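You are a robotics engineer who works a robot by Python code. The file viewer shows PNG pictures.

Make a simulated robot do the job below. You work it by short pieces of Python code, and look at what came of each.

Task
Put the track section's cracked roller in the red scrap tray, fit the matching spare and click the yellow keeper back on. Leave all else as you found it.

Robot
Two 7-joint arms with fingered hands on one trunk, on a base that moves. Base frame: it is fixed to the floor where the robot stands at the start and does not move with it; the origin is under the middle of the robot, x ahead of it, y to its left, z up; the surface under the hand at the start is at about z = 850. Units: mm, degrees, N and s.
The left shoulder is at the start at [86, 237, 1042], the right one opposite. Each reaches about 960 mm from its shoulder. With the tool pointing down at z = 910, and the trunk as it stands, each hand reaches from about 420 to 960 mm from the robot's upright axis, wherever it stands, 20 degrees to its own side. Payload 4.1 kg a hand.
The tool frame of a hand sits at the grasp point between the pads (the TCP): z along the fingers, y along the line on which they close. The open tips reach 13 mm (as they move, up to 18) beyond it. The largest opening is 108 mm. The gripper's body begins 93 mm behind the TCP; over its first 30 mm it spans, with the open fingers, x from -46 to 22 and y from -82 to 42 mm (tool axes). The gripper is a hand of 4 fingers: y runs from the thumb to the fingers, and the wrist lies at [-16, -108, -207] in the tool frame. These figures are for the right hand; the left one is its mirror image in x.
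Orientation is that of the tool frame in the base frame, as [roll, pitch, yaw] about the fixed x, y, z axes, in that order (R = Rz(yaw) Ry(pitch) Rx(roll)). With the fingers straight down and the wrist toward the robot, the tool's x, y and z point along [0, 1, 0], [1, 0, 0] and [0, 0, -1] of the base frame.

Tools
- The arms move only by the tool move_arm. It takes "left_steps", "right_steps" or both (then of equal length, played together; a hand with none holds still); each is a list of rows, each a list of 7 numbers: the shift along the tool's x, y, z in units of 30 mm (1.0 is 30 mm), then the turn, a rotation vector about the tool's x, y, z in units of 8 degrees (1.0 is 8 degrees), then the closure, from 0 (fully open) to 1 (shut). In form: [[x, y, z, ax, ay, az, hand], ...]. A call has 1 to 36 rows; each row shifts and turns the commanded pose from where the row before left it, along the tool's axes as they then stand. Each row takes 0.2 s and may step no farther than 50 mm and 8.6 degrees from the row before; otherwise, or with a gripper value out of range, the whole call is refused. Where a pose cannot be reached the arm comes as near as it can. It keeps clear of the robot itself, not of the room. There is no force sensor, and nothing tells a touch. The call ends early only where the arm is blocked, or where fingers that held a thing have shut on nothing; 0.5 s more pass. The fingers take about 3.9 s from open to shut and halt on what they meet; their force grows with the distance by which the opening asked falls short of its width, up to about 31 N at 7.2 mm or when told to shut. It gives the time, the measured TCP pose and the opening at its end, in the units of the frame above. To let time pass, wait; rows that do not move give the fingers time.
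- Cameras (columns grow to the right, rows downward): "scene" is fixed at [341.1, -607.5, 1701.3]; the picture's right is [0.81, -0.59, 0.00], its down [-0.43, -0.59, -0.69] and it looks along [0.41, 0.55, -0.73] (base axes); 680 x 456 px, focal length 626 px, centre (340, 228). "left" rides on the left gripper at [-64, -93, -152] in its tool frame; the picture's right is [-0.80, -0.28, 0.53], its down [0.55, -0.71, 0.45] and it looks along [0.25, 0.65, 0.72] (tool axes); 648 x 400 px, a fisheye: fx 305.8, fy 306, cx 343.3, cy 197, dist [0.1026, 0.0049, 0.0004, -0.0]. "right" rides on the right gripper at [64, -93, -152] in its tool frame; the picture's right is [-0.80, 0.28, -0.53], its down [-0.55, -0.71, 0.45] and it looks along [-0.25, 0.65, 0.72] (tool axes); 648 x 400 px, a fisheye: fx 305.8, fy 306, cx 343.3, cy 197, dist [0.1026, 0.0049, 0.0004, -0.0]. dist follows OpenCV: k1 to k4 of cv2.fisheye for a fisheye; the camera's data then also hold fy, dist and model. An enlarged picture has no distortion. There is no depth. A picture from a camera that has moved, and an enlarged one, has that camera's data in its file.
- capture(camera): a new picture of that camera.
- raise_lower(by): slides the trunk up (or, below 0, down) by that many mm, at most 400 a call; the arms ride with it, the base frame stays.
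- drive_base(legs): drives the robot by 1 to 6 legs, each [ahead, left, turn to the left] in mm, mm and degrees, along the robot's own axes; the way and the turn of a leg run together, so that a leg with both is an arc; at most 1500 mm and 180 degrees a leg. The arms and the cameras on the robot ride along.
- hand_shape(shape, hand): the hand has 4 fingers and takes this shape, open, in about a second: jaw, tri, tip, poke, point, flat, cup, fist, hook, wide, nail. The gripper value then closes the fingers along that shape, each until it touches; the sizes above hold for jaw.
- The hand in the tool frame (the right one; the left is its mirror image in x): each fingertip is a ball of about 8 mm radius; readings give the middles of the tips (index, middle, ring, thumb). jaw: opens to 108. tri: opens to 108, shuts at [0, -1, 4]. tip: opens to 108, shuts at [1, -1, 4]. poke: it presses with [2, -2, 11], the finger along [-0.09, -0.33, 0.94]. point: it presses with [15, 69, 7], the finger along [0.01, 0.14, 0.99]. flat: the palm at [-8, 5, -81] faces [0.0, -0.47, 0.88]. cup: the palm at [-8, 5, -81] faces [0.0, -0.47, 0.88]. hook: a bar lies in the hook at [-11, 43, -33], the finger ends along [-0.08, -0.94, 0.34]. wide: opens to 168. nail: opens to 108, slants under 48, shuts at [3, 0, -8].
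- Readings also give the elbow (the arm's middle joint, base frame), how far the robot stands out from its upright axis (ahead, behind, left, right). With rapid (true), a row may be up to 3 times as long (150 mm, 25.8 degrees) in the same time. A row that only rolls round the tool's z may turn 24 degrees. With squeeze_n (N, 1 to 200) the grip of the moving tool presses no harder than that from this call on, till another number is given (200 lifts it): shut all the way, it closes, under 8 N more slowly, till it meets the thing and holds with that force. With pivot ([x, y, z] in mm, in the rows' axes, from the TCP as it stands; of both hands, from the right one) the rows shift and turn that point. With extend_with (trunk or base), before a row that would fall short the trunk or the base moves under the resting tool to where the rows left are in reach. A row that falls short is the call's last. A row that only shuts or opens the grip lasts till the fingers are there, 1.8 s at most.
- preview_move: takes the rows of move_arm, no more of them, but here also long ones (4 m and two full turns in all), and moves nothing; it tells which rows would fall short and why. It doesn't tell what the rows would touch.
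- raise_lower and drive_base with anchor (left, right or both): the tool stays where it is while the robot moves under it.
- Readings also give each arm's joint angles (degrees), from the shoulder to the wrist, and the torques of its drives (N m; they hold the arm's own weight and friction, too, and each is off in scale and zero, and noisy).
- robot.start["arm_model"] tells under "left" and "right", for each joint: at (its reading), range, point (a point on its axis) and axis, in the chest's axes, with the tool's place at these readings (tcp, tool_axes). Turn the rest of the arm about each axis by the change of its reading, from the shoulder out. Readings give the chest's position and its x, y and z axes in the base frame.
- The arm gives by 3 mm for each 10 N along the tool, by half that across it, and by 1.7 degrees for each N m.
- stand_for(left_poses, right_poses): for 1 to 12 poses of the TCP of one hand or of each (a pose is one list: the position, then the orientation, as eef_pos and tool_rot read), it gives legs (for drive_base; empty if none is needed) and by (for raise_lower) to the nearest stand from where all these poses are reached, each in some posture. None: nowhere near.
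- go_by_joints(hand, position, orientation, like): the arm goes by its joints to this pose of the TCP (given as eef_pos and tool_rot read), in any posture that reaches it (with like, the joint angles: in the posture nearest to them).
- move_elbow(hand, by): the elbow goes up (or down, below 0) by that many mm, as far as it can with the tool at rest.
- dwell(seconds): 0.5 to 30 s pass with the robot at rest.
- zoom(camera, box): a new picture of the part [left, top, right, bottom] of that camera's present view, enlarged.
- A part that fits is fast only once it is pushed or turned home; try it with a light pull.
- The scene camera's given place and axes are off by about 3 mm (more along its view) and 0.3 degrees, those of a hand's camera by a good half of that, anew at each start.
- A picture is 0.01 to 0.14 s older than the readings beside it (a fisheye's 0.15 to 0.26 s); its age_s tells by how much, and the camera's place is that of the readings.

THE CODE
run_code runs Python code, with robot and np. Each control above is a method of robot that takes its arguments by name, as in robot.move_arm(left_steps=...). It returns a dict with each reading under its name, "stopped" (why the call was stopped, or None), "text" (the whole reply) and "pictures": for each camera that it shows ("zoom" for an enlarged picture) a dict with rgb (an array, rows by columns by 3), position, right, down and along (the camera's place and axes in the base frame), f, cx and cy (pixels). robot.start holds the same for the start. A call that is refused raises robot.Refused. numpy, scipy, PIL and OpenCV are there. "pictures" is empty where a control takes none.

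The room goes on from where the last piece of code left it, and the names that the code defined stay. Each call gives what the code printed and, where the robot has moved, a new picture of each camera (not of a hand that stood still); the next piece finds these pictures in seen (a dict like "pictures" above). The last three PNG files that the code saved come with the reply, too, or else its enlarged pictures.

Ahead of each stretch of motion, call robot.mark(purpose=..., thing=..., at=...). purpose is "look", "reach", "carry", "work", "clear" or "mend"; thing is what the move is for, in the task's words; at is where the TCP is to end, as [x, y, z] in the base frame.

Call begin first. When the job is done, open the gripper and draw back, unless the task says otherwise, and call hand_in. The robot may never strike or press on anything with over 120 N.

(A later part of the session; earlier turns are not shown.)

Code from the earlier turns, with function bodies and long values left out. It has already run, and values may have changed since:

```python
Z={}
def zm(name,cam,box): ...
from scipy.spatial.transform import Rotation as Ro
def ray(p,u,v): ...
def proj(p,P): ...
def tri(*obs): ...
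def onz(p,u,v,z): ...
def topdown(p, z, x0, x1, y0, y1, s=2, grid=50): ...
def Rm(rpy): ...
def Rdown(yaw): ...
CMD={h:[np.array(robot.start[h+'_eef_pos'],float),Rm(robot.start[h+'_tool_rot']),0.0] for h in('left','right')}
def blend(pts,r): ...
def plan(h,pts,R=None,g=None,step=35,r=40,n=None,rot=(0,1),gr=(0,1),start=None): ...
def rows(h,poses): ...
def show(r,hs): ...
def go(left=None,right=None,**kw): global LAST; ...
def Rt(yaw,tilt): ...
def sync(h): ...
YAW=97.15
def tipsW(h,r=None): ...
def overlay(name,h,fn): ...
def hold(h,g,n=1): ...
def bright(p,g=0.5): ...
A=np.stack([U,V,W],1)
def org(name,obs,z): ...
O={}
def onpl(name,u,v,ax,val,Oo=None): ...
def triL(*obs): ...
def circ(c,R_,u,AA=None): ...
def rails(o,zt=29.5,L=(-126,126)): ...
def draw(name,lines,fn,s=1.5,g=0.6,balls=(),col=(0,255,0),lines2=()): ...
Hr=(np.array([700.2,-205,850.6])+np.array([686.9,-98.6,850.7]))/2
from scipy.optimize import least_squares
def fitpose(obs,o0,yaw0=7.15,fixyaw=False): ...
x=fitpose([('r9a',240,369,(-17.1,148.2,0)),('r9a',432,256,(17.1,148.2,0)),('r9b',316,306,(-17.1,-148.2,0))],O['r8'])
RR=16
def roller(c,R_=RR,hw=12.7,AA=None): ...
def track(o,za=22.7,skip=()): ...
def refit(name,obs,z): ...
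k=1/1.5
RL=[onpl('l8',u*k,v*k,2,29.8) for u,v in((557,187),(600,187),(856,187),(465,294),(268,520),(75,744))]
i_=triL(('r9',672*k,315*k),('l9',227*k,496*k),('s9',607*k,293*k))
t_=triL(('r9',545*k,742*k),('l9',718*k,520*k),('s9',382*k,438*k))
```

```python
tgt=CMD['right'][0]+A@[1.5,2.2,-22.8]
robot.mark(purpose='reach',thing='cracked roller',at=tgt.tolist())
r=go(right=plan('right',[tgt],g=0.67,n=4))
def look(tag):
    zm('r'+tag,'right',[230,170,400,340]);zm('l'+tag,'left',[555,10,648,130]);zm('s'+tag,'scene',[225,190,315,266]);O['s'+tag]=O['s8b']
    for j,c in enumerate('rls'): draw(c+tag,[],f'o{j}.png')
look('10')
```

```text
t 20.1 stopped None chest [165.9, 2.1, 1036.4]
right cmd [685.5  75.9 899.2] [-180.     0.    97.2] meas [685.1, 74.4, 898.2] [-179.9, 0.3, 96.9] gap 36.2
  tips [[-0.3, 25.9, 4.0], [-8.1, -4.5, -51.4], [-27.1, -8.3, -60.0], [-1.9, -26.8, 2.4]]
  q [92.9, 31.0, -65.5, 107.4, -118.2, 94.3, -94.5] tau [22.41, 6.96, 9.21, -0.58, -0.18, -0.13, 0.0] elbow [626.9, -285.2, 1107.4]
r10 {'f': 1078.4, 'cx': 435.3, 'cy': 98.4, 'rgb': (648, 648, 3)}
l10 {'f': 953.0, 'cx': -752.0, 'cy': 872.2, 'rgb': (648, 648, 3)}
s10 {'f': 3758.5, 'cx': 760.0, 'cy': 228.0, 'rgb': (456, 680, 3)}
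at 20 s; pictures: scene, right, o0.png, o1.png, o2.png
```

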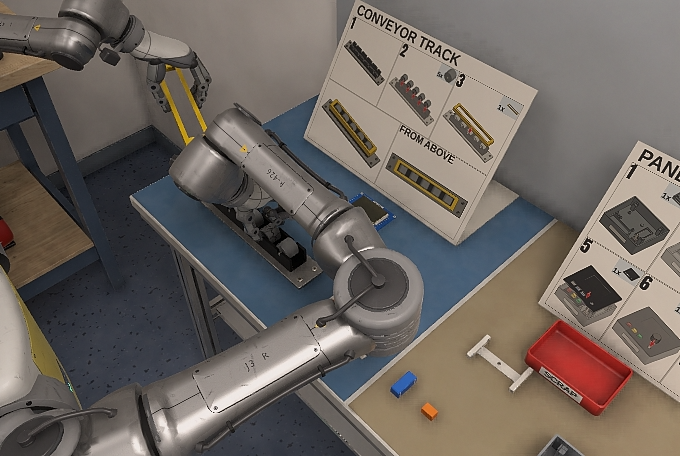

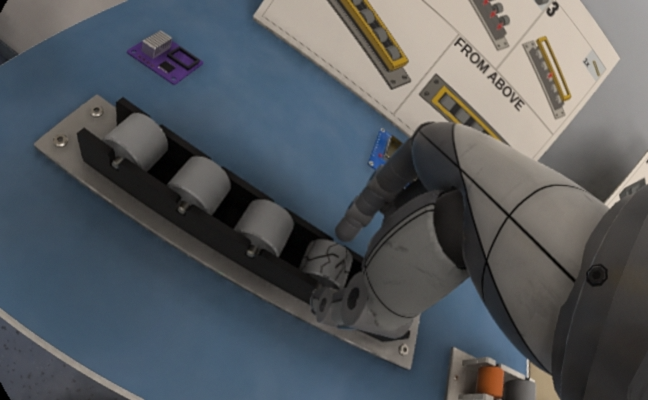

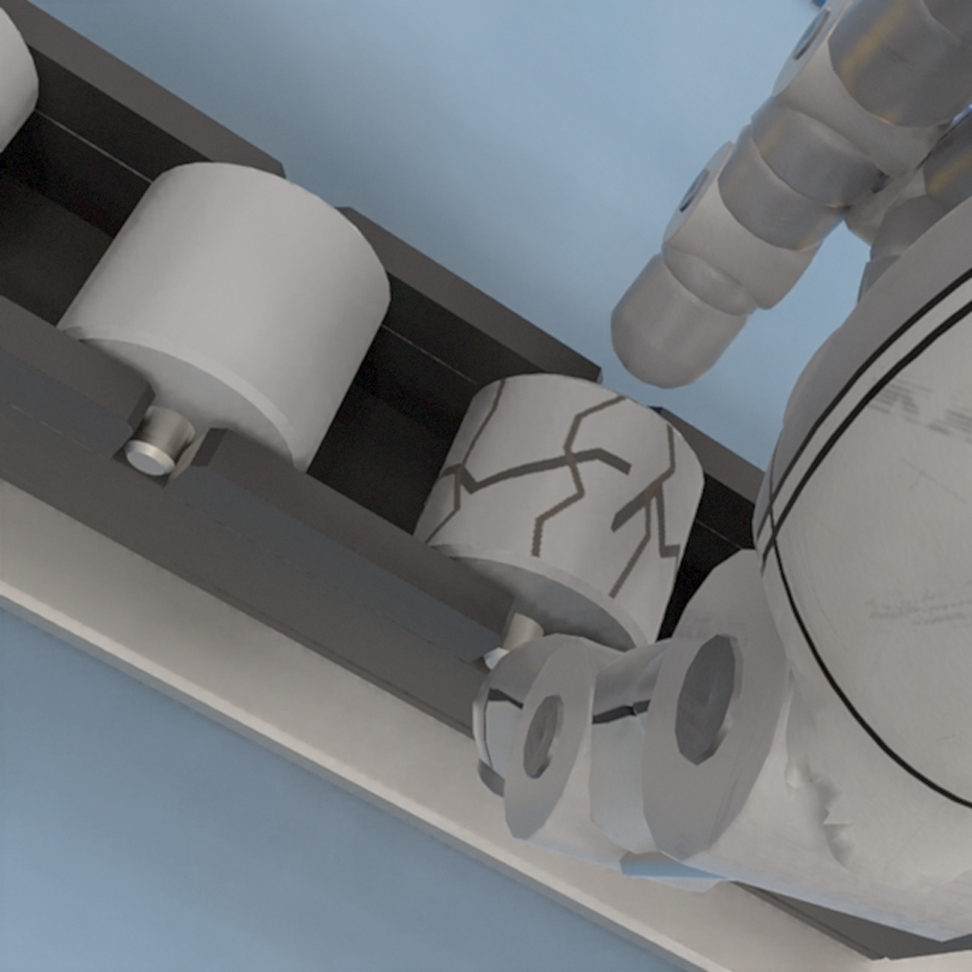

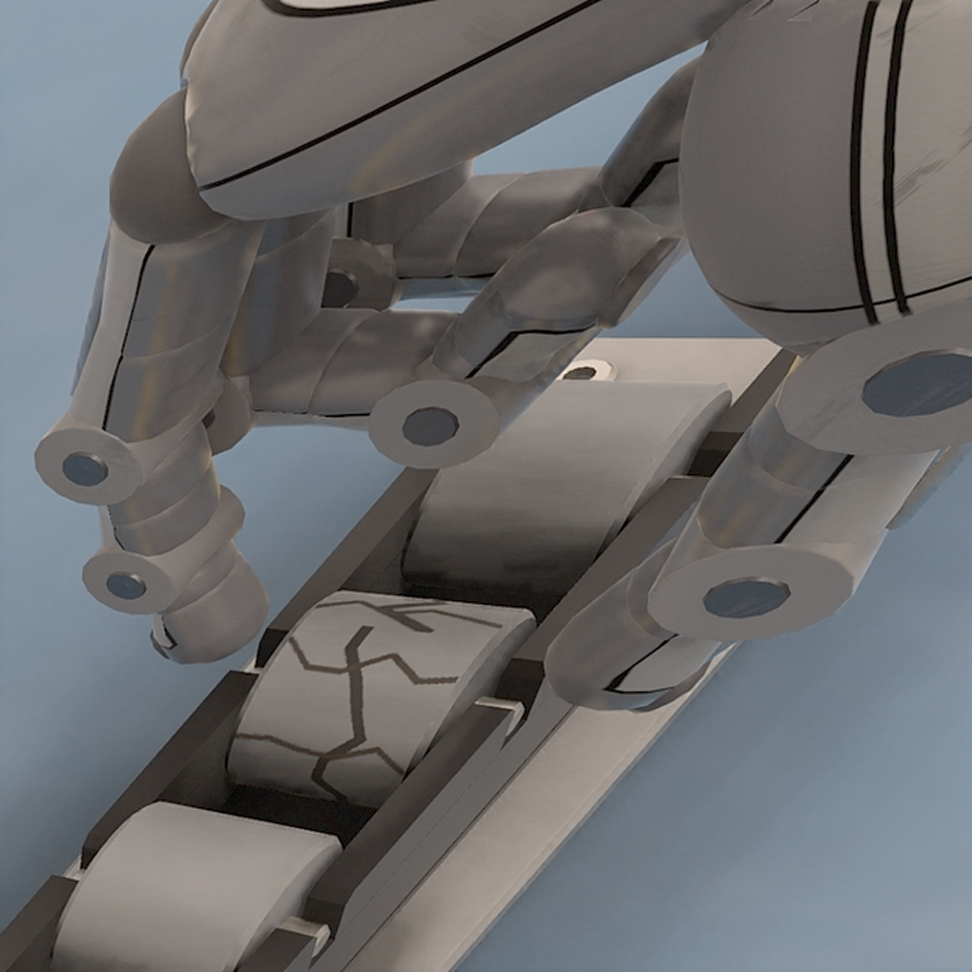

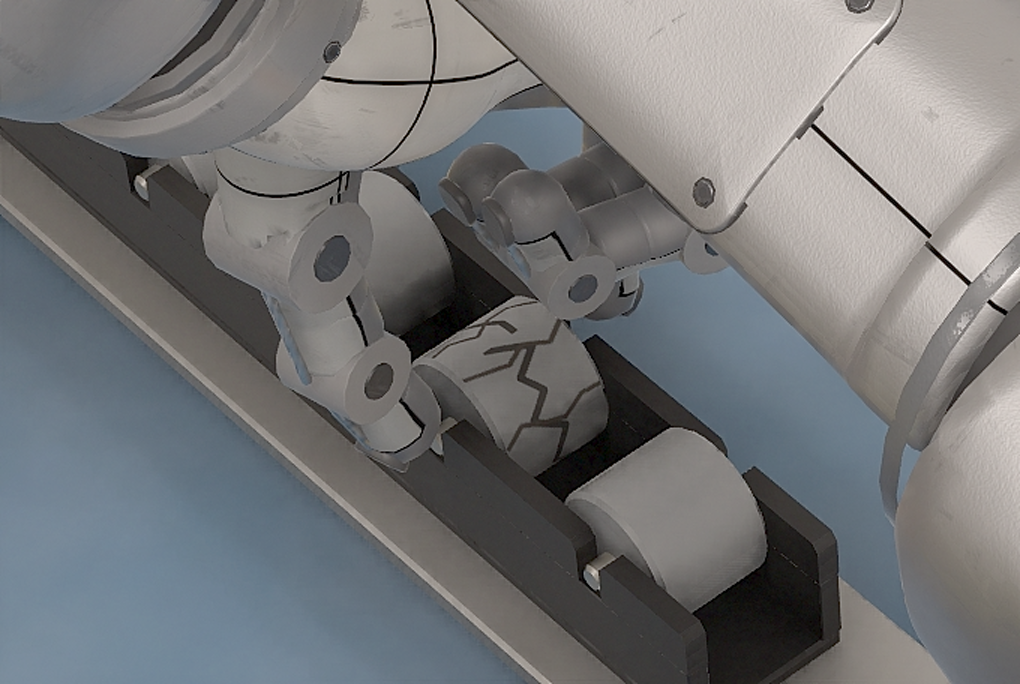

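```python
refit('l10',[(263*k,628*k,RL[4])],855.8)
refit('r10',[(148*k,459*k,(-18,0.3,22.5)),(665*k,408*k,(19.2,-53.1,30.1)),(351*k,207*k,(19.2,-4.8,30.1))],856.1)
i_=triL(('r10',668*k,331*k),('l10',211*k,612*k),('s10',604*k,283*k));t_=triL(('r10',550*k,715*k),('l10',626*k,650*k),('s10',400*k,416*k))
print(i_,t_)
print(i_[0]-A.T@(tipsW('right')[0]-O['r10']),t_[0]-A.T@(tipsW('right')[3]-O['r10']))
```

```text
l10 [[681.9 125.3 855.8]]
r10 [[678.9 118.4 856.1]
 [678.5 118.5 856.1]
 [678.7 118.3 856.1]]
(array([ 25.6, -48.3,  36.2]), array([1.1, 0.9, 0.7])) (array([-26.8, -49.5,  37.2]), array([0.9, 1. , 0.8]))
[-1.1 -3.5 -1.9] [-0.9 -3.3 -2.6]
at 20 s; pictures: none, as the robot has not moved
```

```python
r=go(right=hold('right',1.0,2),squeeze_n=12)
RC=[CMD['right'][0].copy(),CMD['right'][1]];RG=dict(r)
look('11')
```

```text
t 22.0 stopped None chest [166.2, 2.0, 1036.4]
right cmd [685.5  75.9 899.2] [-180.     0.    97.2] meas [685.4, 74.1, 898.9] [-179.7, 0.0, 97.3] gap 22.0
  tips [[0.5, 17.9, 4.6], [-9.0, -3.6, -60.5], [-27.2, -6.8, -69.2], [-1.1, -18.9, 2.6]]
  q [92.8, 31.2, -65.3, 107.4, -118.0, 93.8, -95.0] tau [21.4, 5.4, 9.31, 0.22, 0.81, -0.34, -0.06] elbow [630.5, -287.3, 1103.0]
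r11 {'f': 1078.4, 'cx': 435.3, 'cy': 98.4, 'rgb': (648, 648, 3)}
l11 {'f': 953.0, 'cx': -752.0, 'cy': 872.2, 'rgb': (648, 648, 3)}
s11 {'f': 3758.5, 'cx': 760.0, 'cy': 228.0, 'rgb': (456, 680, 3)}
at 22 s; pictures: scene, right, o0.png, o1.png, o2.png
```

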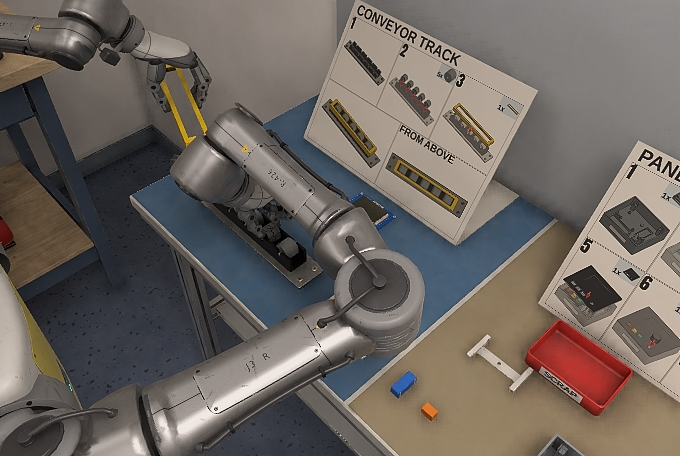

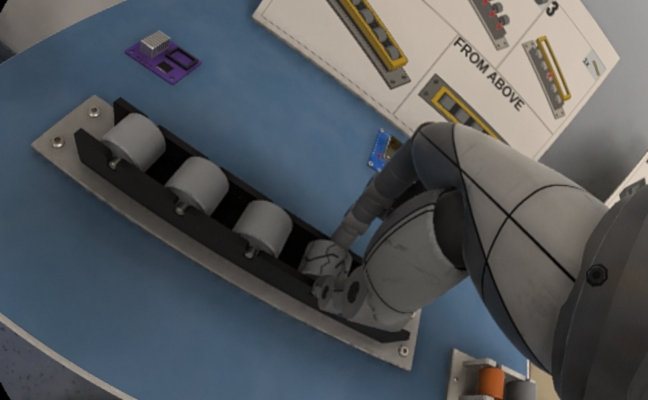

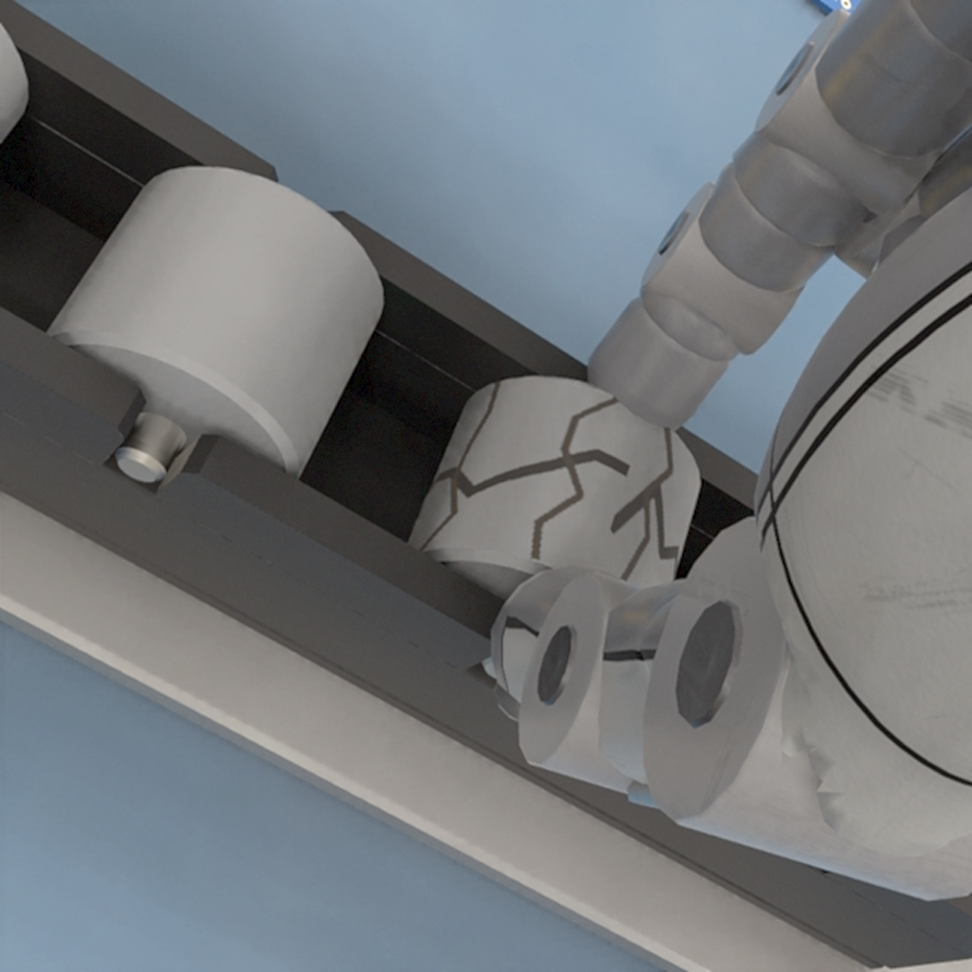

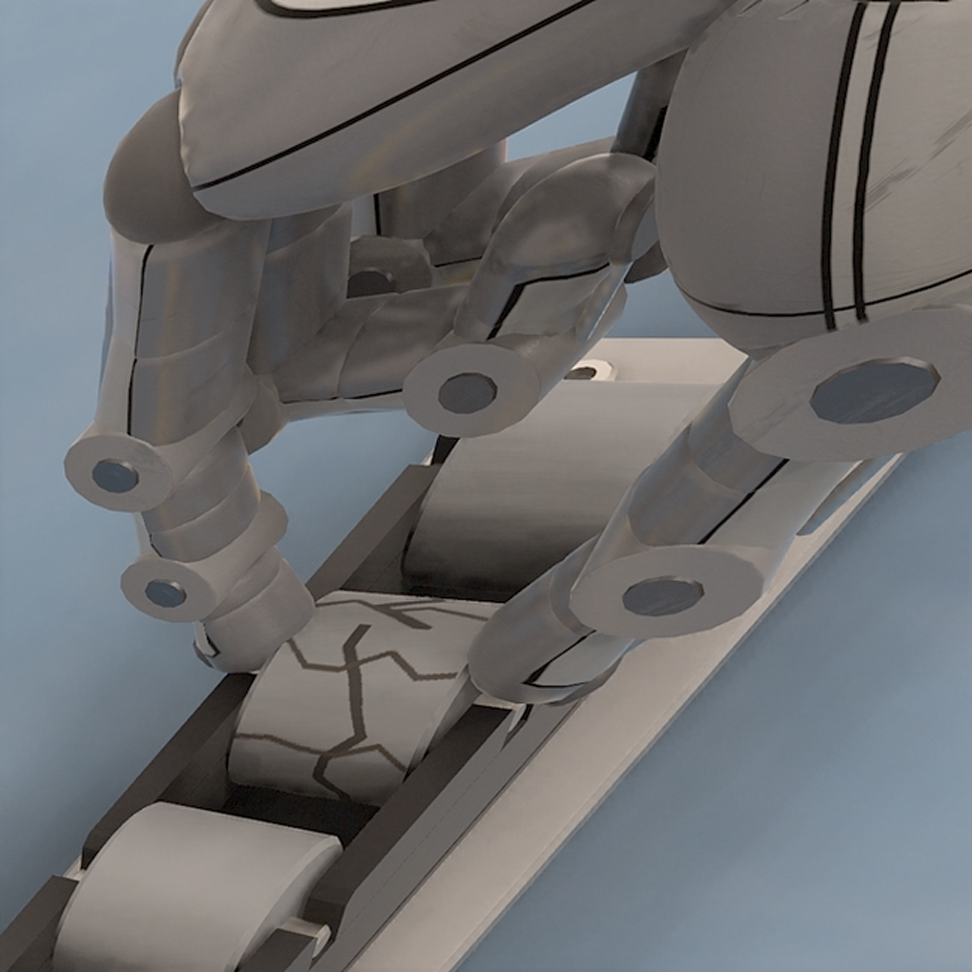

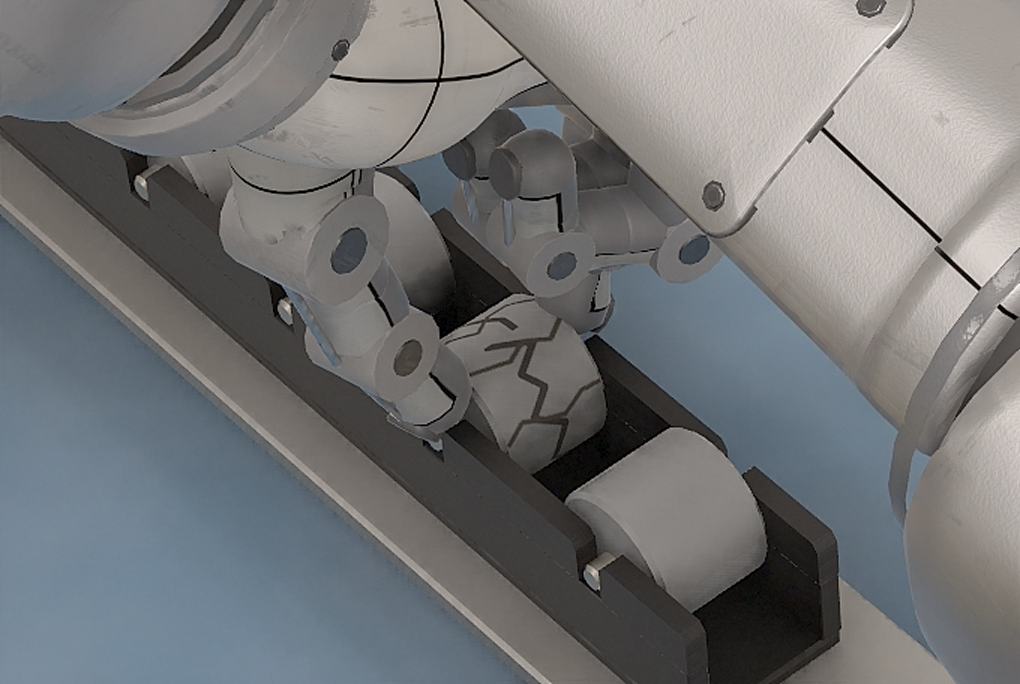

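```python
tgt=RC[0]+[0,0,20]
robot.mark(purpose='carry',thing='cracked roller',at=tgt.tolist())
r=go(right=plan('right',[tgt],n=5))
look('12')
```

```text
t 23.5 stopped None chest [165.9, 2.1, 1036.4]
right cmd [685.5  75.9 919.2] [-180.     0.    97.2] meas [684.6, 75.1, 919.2] [-179.6, 0.0, 97.3] gap 20.3
  tips [[0.0, 16.6, 5.2], [-9.6, -3.7, -63.8], [-26.8, -5.5, -71.0], [-1.0, -21.0, 3.3]]
  q [94.4, 31.6, -64.1, 106.6, -116.0, 94.6, -95.9] tau [22.38, 6.27, 9.32, -0.83, 0.34, -0.17, -0.08] elbow [625.6, -282.9, 1120.7]
r12 {'f': 1078.4, 'cx': 435.3, 'cy': 98.4, 'rgb': (648, 648, 3)}
l12 {'f': 953.0, 'cx': -752.0, 'cy': 872.2, 'rgb': (648, 648, 3)}
s12 {'f': 3758.5, 'cx': 760.0, 'cy': 228.0, 'rgb': (456, 680, 3)}
at 24 s; pictures: scene, right, o0.png, o1.png, o2.png
```

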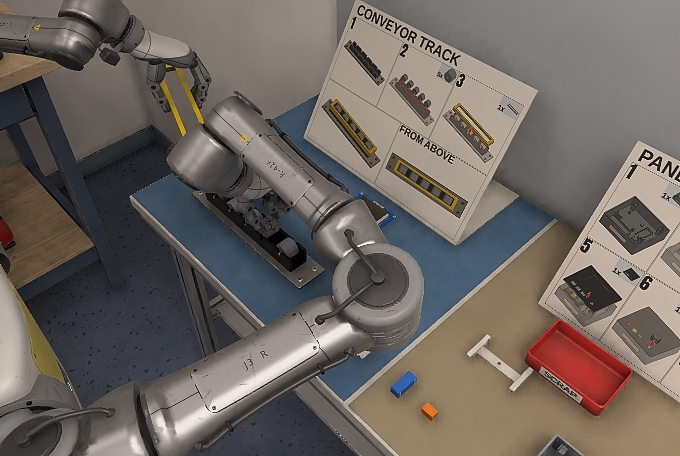

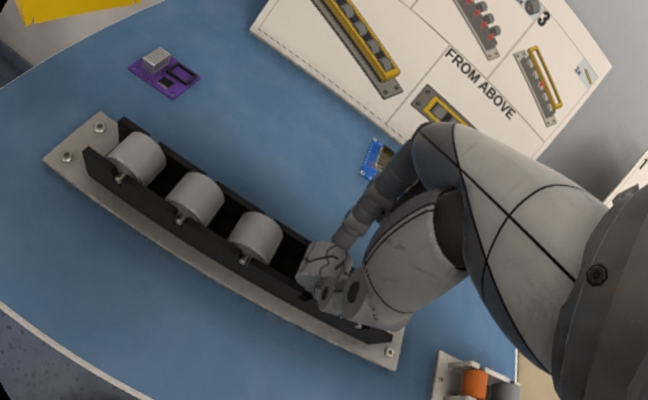

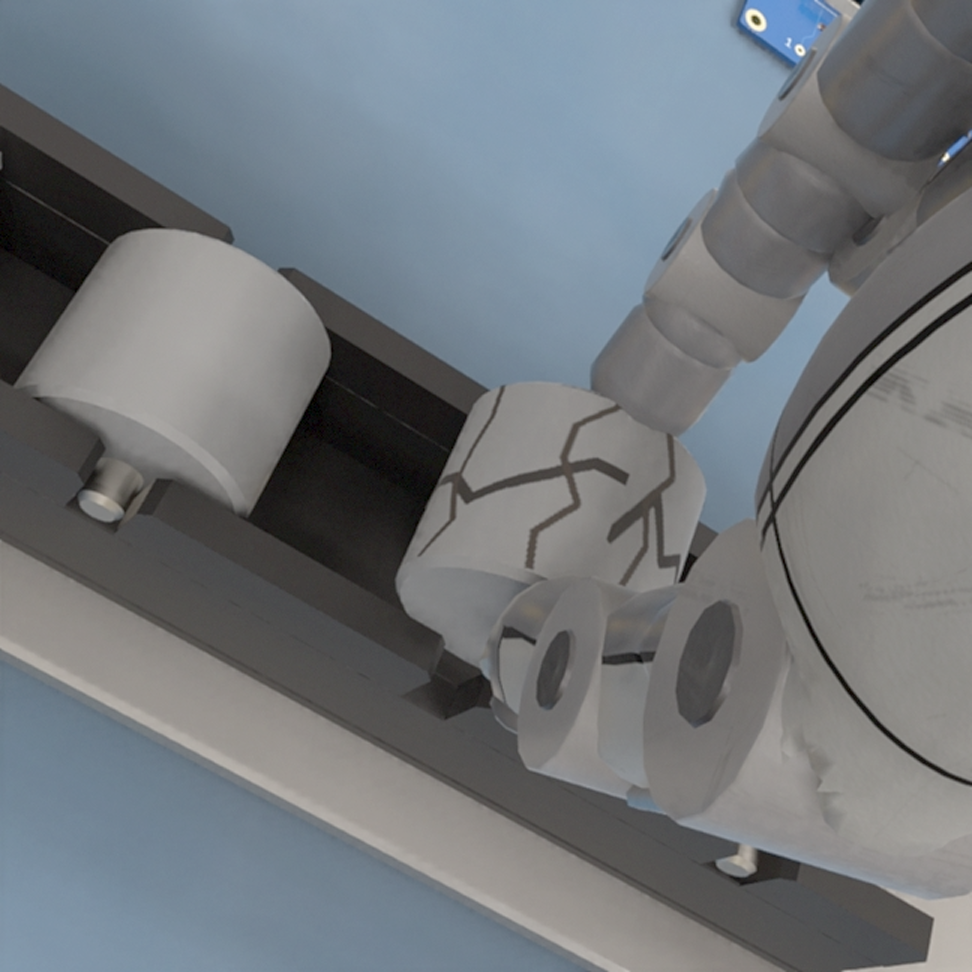

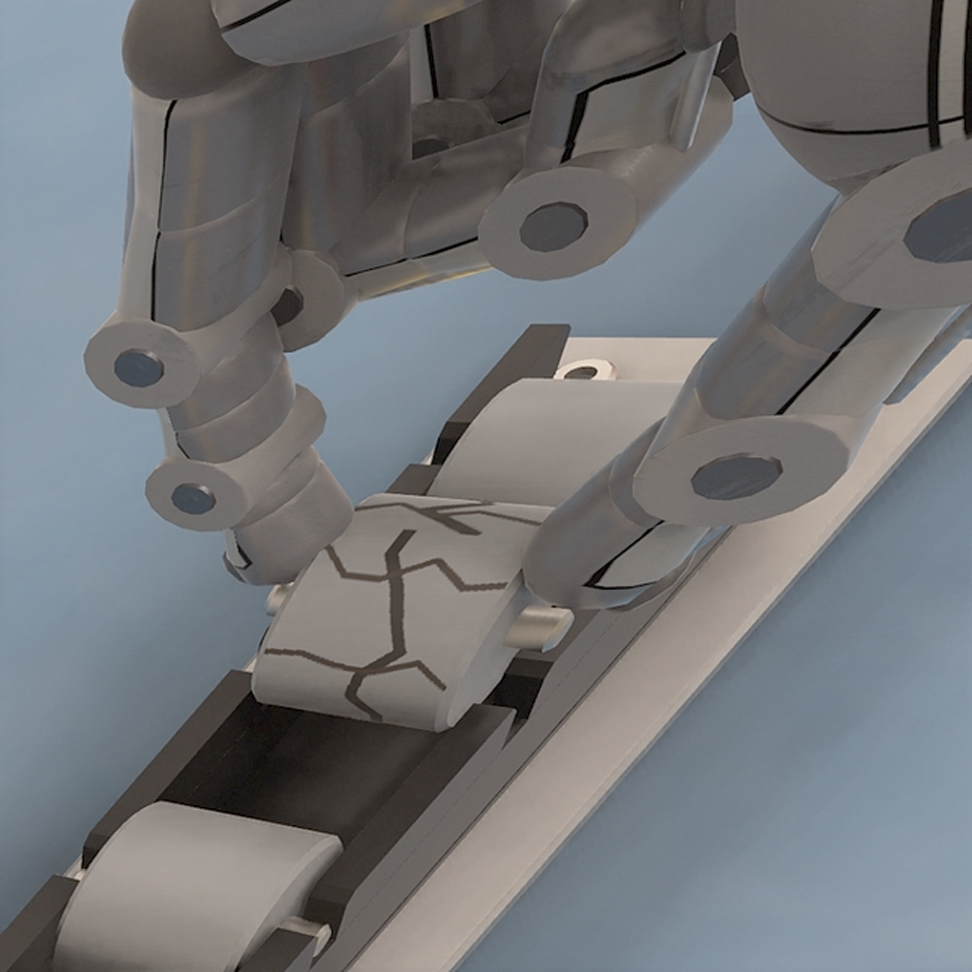

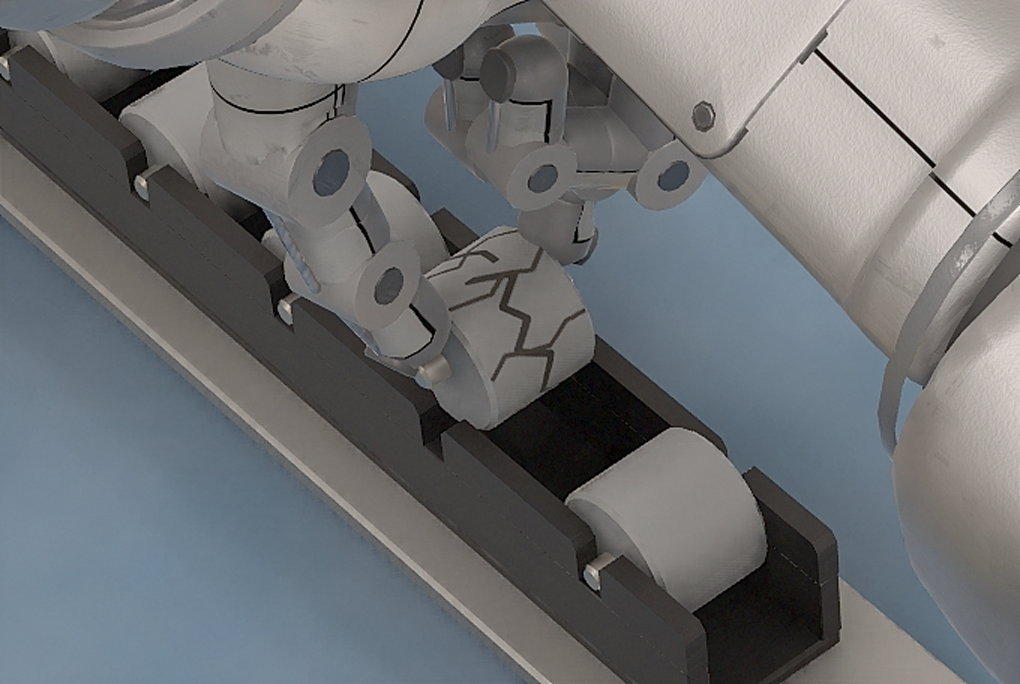

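```python
for yaw,t in((90,0),(85,5),(85,8),(85,12),(85,16)):
    pl=plan('right',[RC[0]+[0,0,85],[912,-418,985],[916,-420,894]],Rt(yaw,t),step=34,r=[45,70],rot=(0.15,0.85))
    print(yaw,t,len(pl),robot.preview_move(right_steps=rows('right',pl))['text'])
```

```text
90 0 22 every row is in reach
right fingertips at the last pose, as now bent (base frame): [[932.0, -422.0, 888.0], [912.0, -431.0, 957.0], [910.0, -449.0, 964.0], [894.0, -423.0, 890.0]]
85 5 22 every row is in reach
right fingertips at the last pose, as now bent (base frame): [[933.0, -423.0, 890.0], [906.0, -430.0, 958.0], [902.0, -447.0, 964.0], [895.0, -421.0, 889.0]]
85 8 22 every row is in reach
right fingertips at the last pose, as now bent (base frame): [[933.0, -423.0, 891.0], [903.0, -429.0, 957.0], [898.0, -447.0, 963.0], [895.0, -421.0, 888.0]]
85 12 22 every row is in reach
right fingertips at the last pose, as now bent (base frame): [[933.0, -423.0, 892.0], [898.0, -429.0, 956.0], [894.0, -447.0, 962.0], [895.0, -421.0, 887.0]]
85 16 22 every row is in reach
right fingertips at the last pose, as now bent (base frame): [[933.0, -423.0, 894.0], [894.0, -429.0, 955.0], [889.0, -446.0, 961.0], [896.0, -421.0, 885.0]]
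at 24 s; pictures: scene
```

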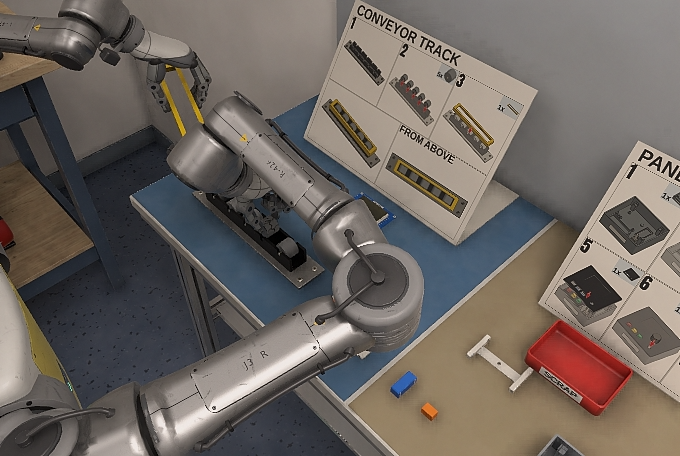

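```python
tgt=np.array([920,-420,894.])
pl=plan('right',[RC[0]+[0,0,80],[916,-418,975],tgt],Rt(92,4),step=34,r=[45,60],rot=(0.15,0.85))
pv=robot.preview_move(right_steps=rows('right',pl))['text'];print(pv)
if pv.startswith('every'):
    robot.mark(purpose='carry',thing='cracked roller',at=tgt.tolist())
    r=go(right=pl)
    zm('r13','right',[220,150,440,370]);zm('s13','scene',[500,300,660,430]);zm('s13b','scene',[225,190,315,266])
```

```text
every row is in reach
right fingertips at the last pose, as now bent (base frame): [[936.0, -421.0, 890.0], [912.0, -431.0, 957.0], [910.0, -449.0, 964.0], [898.0, -423.0, 889.0]]
t 29.1 stopped None chest [165.1, -0.5, 1036.1]
right cmd [ 920. -420.  894.] [176.   0.  92.] meas [918.3, -421.0, 893.5] [176.1, 0.2, 91.9] gap 21.2
  tips [[0.5, 15.7, 4.1], [-9.3, -1.6, -63.5], [-26.8, -5.5, -71.0], [-1.2, -19.6, 2.2]]
  q [66.6, 71.9, -53.5, 70.4, -99.6, 57.4, -167.8] tau [22.01, 12.47, 9.46, 0.64, 0.75, -0.77, -0.03] elbow [479.2, -542.7, 1062.4]
r13 {'f': 805.7, 'cx': 365.6, 'cy': 131.9, 'rgb': (648, 648, 3)}
s13 {'f': 2197.3, 'cx': -501.8, 'cy': -252.6, 'rgb': (456, 680, 3)}
s13b {'f': 3758.5, 'cx': 760.0, 'cy': 228.0, 'rgb': (456, 680, 3)}
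at 29 s; pictures: scene, right, 105_zoom.png, 106_zoom.png, 107_zoom.png
```

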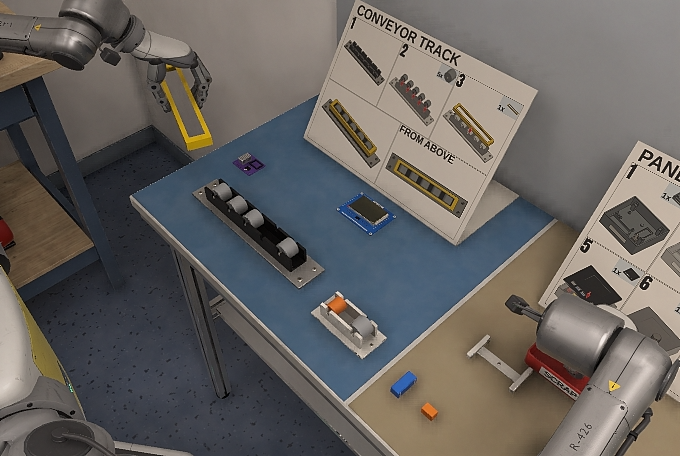

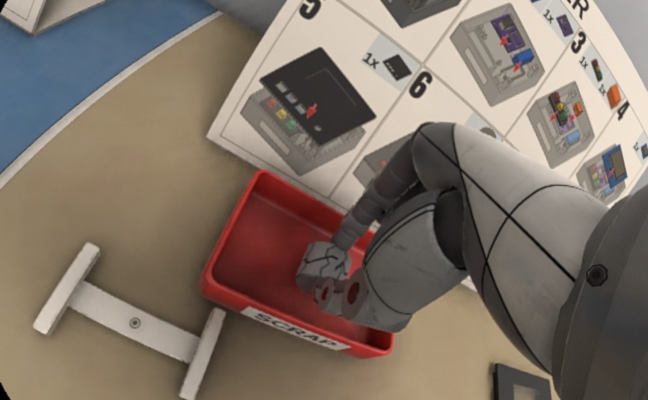

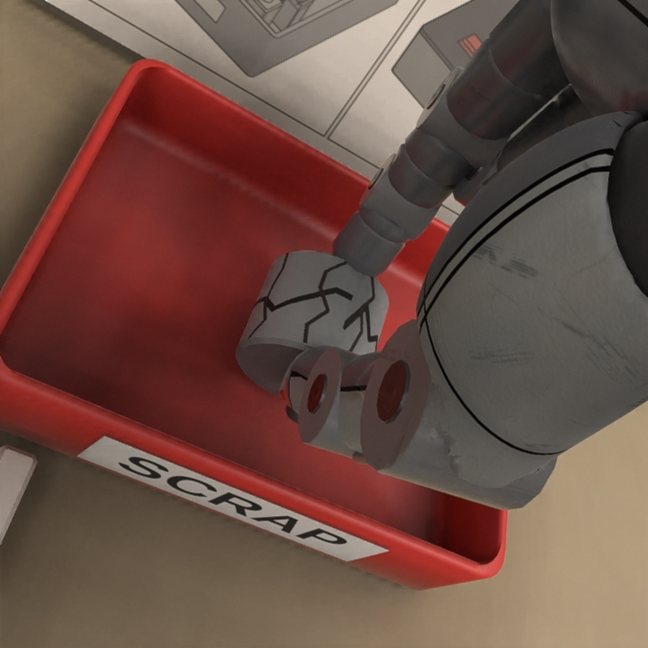

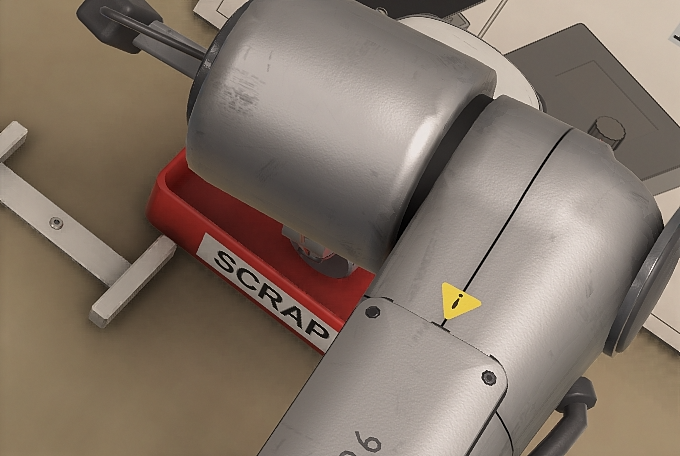

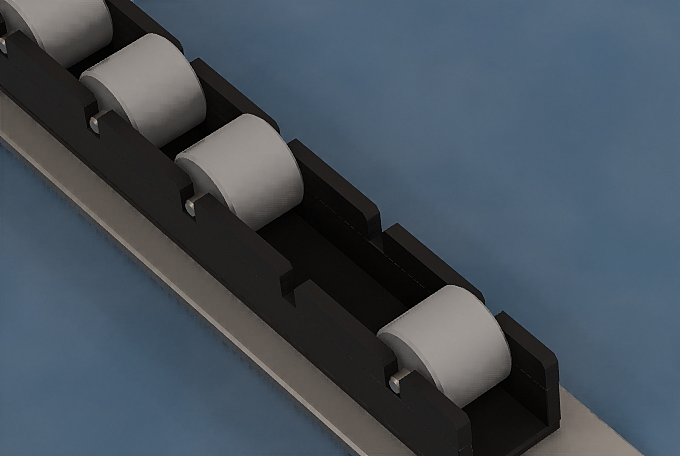

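```python
c=[onz('s_tray',*uv,875) for uv in((418,382),(529,250),(268,66),(155,182))];print(np.linalg.norm(c[0]-c[2]))
lab=[onz('s_tray',*uv,871) for uv in((205,233),(350,342))];print(np.linalg.norm(lab[0]-lab[1]))
for z in(866,870,874,878):
    a_,b_=onz('r13',141,58,z),onz('r13',500,575,z);print(z,a_,b_,np.linalg.norm(a_-b_),np.linalg.norm(onz('r13',104,436,z-4)-onz('r13',389,550,z-4)))
T=onz('r13',497,577,872);o,d=ray(Z['r13'],423,590);print(T,o+d*np.linalg.norm(T[:2]-o[:2])/np.linalg.norm(d[:2]))
```

```text
157.19784541400387
70.76999301254926
866 [ 968.1 -350.   866. ] [ 894.  -497.7  866. ] 165.22527599541348 75.27476837183862
870 [ 964.6 -350.2  870. ] [ 892.2 -494.5  870. ] 161.42917545559922 73.58415032867549
874 [ 961.  -350.4  874. ] [ 890.4 -491.4  874. ] 157.63307491578504 71.89353228551231
878 [ 957.5 -350.7  878. ] [ 888.6 -488.2  878. ] 153.83697437597078 70.20291424234918
[ 890.5 -492.1  872. ] [ 890.6 -492.   841.9]
at 29 s; pictures: none, as the robot has not moved
```

```python
tgt=CMD['right'][0]+[0,0,-4]
robot.mark(purpose='carry',thing='cracked roller',at=tgt.tolist())
r=go(right=plan('right',[tgt],n=2))
robot.mark(purpose='clear',thing='cracked roller',at=tgt.tolist())
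r=go(right=hold('right',0.62,1))
# spare's place from the cracked roller's grasp
dS=(Hr+A@[0,-28.4,19.3])-(O['r8']+A@[0,-48.3,22.5]);print(dS)
SP=RC[0]+dS
pl=plan('right',[tgt+[-3,0,75],SP+[0,0,70],SP+[0,0,23]],Rdown(YAW),0.64,step=36,r=[45,40],rot=(0.15,0.85))
pv=robot.preview_move(right_steps=rows('right',pl))['text'];print(pv)
if pv.startswith('every') and r['right_finger_gap']>33:
    robot.mark(purpose='reach',thing='matching spare roller',at=(SP+[0,0,23]).tolist())
    r=go(right=pl)
    zm('r14','right',[210,170,400,360]);zm('s14','scene',[305,275,395,365]);zm('s14t','scene',[500,300,660,430])
```

```text
t 30.1 stopped None chest [165.1, -0.5, 1036.1]
right cmd [ 920. -420.  890.] [176.   0.  92.] meas [919.4, -421.6, 889.4] [176.1, 0.2, 91.9] gap 21.2
  tips [[0.5, 15.7, 4.1], [-9.3, -1.6, -63.5], [-26.8, -5.5, -71.0], [-1.2, -19.6, 2.2]]
  q [66.3, 71.7, -53.6, 70.4, -99.8, 57.1, -167.6] tau [22.38, 12.43, 9.57, 0.72, 0.74, -0.82, -0.01] elbow [480.0, -544.4, 1058.4]
t 31.8 stopped None chest [165.1, -0.5, 1036.1]
right cmd [ 920. -420.  890.] [176.   0.  92.] meas [919.4, -421.6, 889.7] [176.1, 0.2, 91.9] gap 39.7
  tips [[-0.4, 27.9, 4.7], [-9.7, -4.6, -52.4], [-27.4, -6.5, -59.8], [-1.8, -29.1, 2.5]]
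  q [66.3, 71.8, -53.6, 70.4, -99.8, 57.1, -167.7] tau [22.14, 11.92, 9.41, 0.54, 0.72, -0.77, -0.02] elbow [480.0, -544.4, 1058.4]
[  13.  -253.3   -5.9]
every row is in reach
right fingertips at the last pose, as now bent (base frame): [[725.0, -176.0, 911.0], [695.0, -190.0, 968.0], [694.0, -207.0, 976.0], [669.0, -185.0, 913.0]]
t 35.0 stopped None chest [165.3, 0.6, 1036.5]
right cmd [ 698.5 -177.4  916.3] [180.    0.   97.2] meas [698.3, -177.4, 916.1] [-179.9, 0.3, 97.1] gap 37.9
  tips [[-0.4, 27.9, 4.7], [-9.7, -3.8, -50.8], [-27.4, -6.5, -59.8], [-1.6, -27.2, 2.0]]
  q [76.7, 70.7, -54.5, 122.3, -109.7, 81.6, -117.7] tau [18.46, 7.41, 8.6, -1.86, 0.07, -0.43, -0.06] elbow [498.2, -527.3, 1099.9]
r14 {'f': 937.6, 'cx': 459.6, 'cy': 86.6, 'rgb': (648, 648, 3)}
s14 {'f': 3173.9, 'cx': 289.3, 'cy': -238.1, 'rgb': (456, 680, 3)}
s14t {'f': 2197.3, 'cx': -501.8, 'cy': -252.6, 'rgb': (456, 680, 3)}
at 35 s; pictures: scene, right, 113_zoom.png, 114_zoom.png, 115_zoom.png
```

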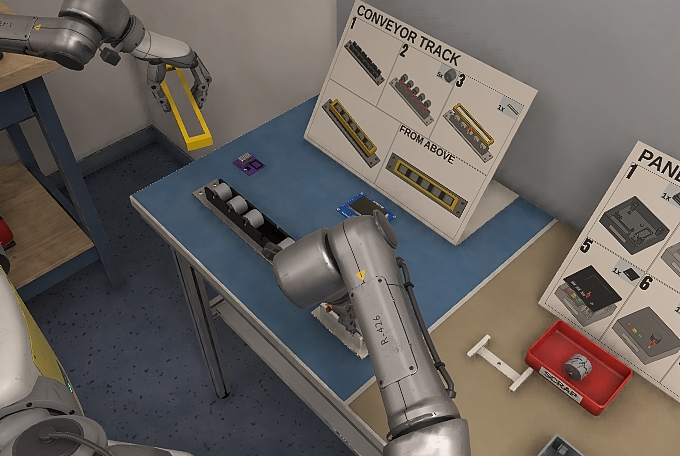

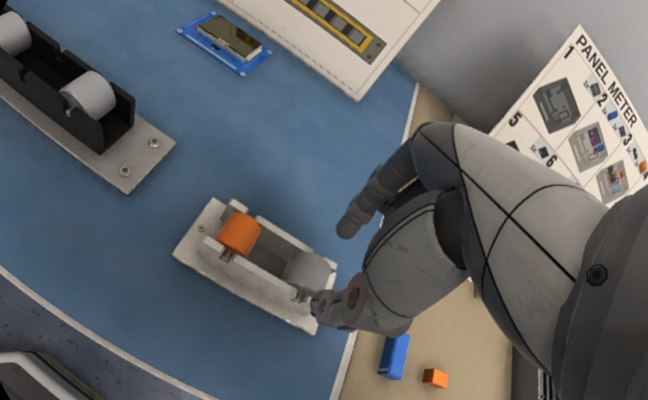

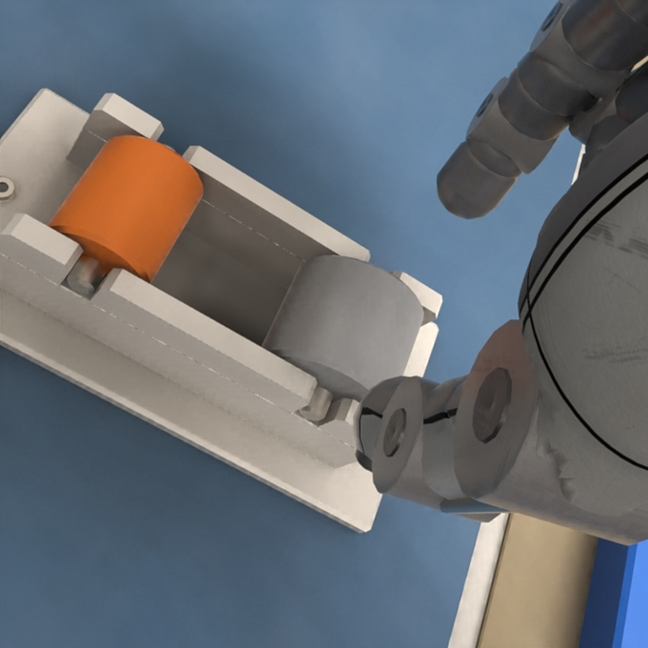

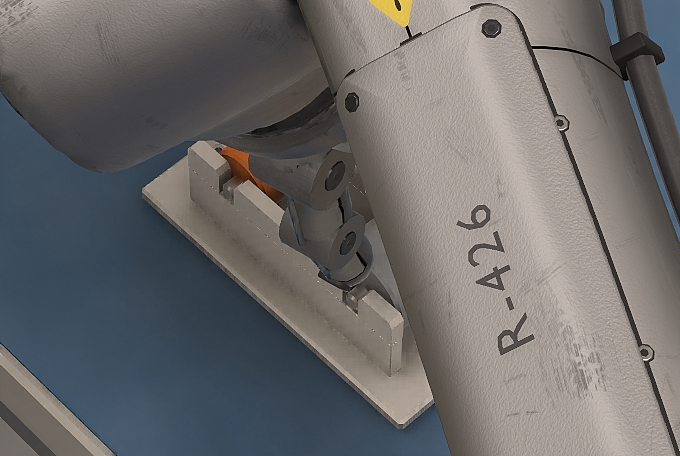

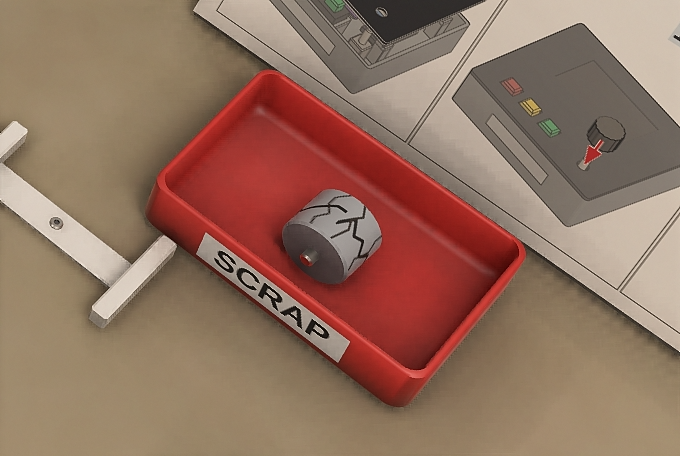

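```python
P={}
P['plateFL']=triL(('r_sp',186,135),('r_sp2',188,272))
P['plateNR']=triL(('r_sp',531,501),('r_sp2',510,600),('s_sp2',408,421))
P['slotFR']=triL(('r_sp',535,268),('r_sp2',514,389),('s_sp2',464,199))
P['wallFL']=triL(('r_sp',247,148),('r_sp2',216,323),('s_sp2',271,35))
P['oslotFR']=triL(('r_sp',331,184),('r_sp2',305,343),('s_sp2',322,80))
P['oslotNR']=triL(('r_sp',260,327),('r_sp2',204,530),('s_sp2',224,156))
for k_,v_ in P.items(): print(k_,v_)
obs=[('r14',44,88,P['plateFL'][0]),('r14',367,531,P['plateNR'][0]),('r14',403,271,P['slotFR'][0]),('r14',113,92,P['wallFL'][0]),('r14',198,145,P['oslotFR'][0]),('r14',110,291,P['oslotNR'][0]),('r14',2,187,(0,53.6,0))]
x=fitpose(obs,Hr);x=fitpose(obs,Hr,fixyaw=True);O['r14']=x[:3]
draw('r14',roller(O['r14']+A@[0,-28.4,19.5])+rails(O['r14'],26.8,(-45,45)),'o1.png')
zm('r14b','right',[95,115,185,205]);draw('r14b',[],'o2.png',s=1)
```

```text
plateFL (array([28.2, 59.7, -1.6]), array([0.1, 0.1]))
plateNR (array([-27.9, -60.4,  -2.6]), array([0.3, 0.2, 0.2]))
slotFR (array([ 19.7, -32.9,  26.8]), array([0.2, 0.2, 0.2]))
wallFL (array([19.7, 45.1, 27.2]), array([0.1, 0.2, 0.1]))
oslotFR (array([19.5, 23.4, 27. ]), array([0.1, 0. , 0.1]))
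oslotNR (array([-19. ,  23.3,  27. ]), array([0.1, 0.2, 0.2]))
fit [693.92, -151.07, 852.6, 7.27] res [0.6 0.5 0.6 0.1 0.2 0.2 0.2]
fit [693.9, -151.05, 852.57, 7.15] res [0.7 0.5 0.6 0.1 0.2 0.2 0.1]
r14b {'f': 1517.1, 'cx': 1485.0, 'cy': 545.5, 'rgb': (648, 648, 3)}
at 35 s; pictures: o1.png, o2.png
```

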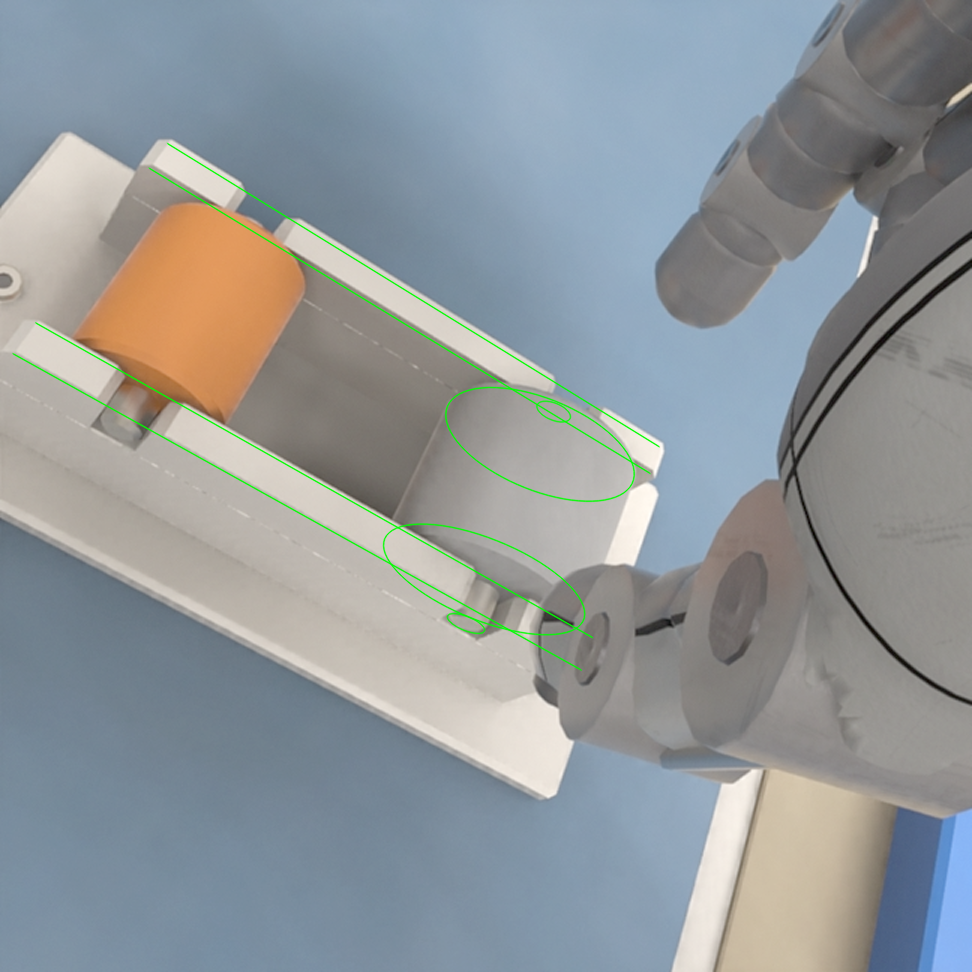

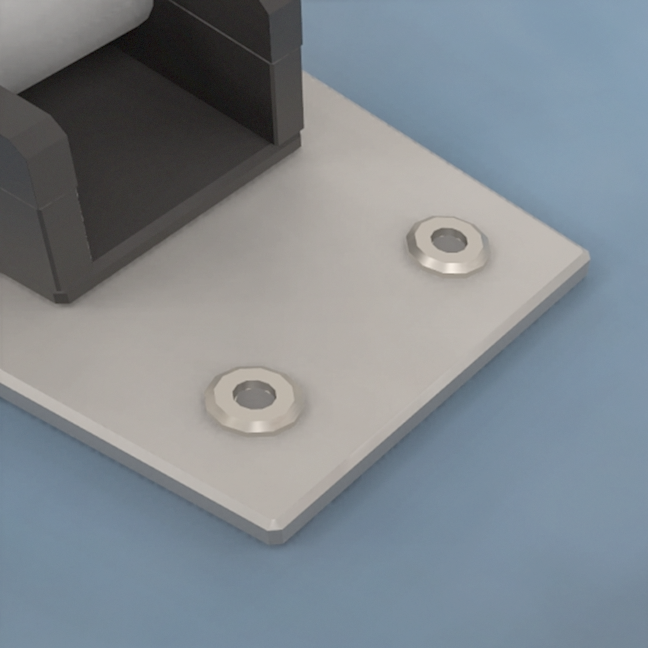

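```python
ex=[('r14b',254,394,A.T@(np.array([681.3,-28.4,853.4])-Hr)),('r14b',449,240,A.T@(np.array([715.2,-24.3,853.3])-Hr))]
x2=fitpose(obs+ex,Hr)
if np.linalg.norm(x2[:3]-O['r14'])<2:
    tgt=CMD['right'][0]+[1.2,2.1,-24.3]+(x2[:3]-O['r14'])/2
    robot.mark(purpose='reach',thing='matching spare roller',at=tgt.tolist())
    r=go(right=plan('right',[tgt],g=0.68,n=4))
    zm('r15','right',[230,170,400,340]);zm('s15','scene',[305,285,395,365])
    draw('r15',[],'o1.png');draw('s15',[],'o2.png')
```

```text
fit [694.03, -151.1, 852.35, 7.3] res [0.5 0.5 0.7 0.1 0.3 0.2 0.2 0.1 0.1]
t 37.1 stopped None chest [165.1, 0.7, 1036.4]
right cmd [ 699.7 -175.3  891.8] [180.    0.   97.2] meas [699.2, -176.3, 891.8] [-179.9, 0.2, 97.1] gap 35.8
  tips [[-0.1, 26.0, 4.3], [-9.7, -3.8, -50.8], [-27.4, -6.5, -59.8], [-2.1, -25.9, 3.2]]
  q [74.5, 69.8, -55.7, 123.2, -112.7, 80.4, -116.3] tau [18.27, 7.59, 8.32, -1.22, -0.11, -0.29, -0.08] elbow [499.8, -526.1, 1087.4]
r15 {'f': 1078.4, 'cx': 435.3, 'cy': 98.4, 'rgb': (648, 648, 3)}
s15 {'f': 3570.6, 'cx': 283.0, 'cy': -324.9, 'rgb': (456, 680, 3)}
at 37 s; pictures: scene, right, o1.png, o2.png
```

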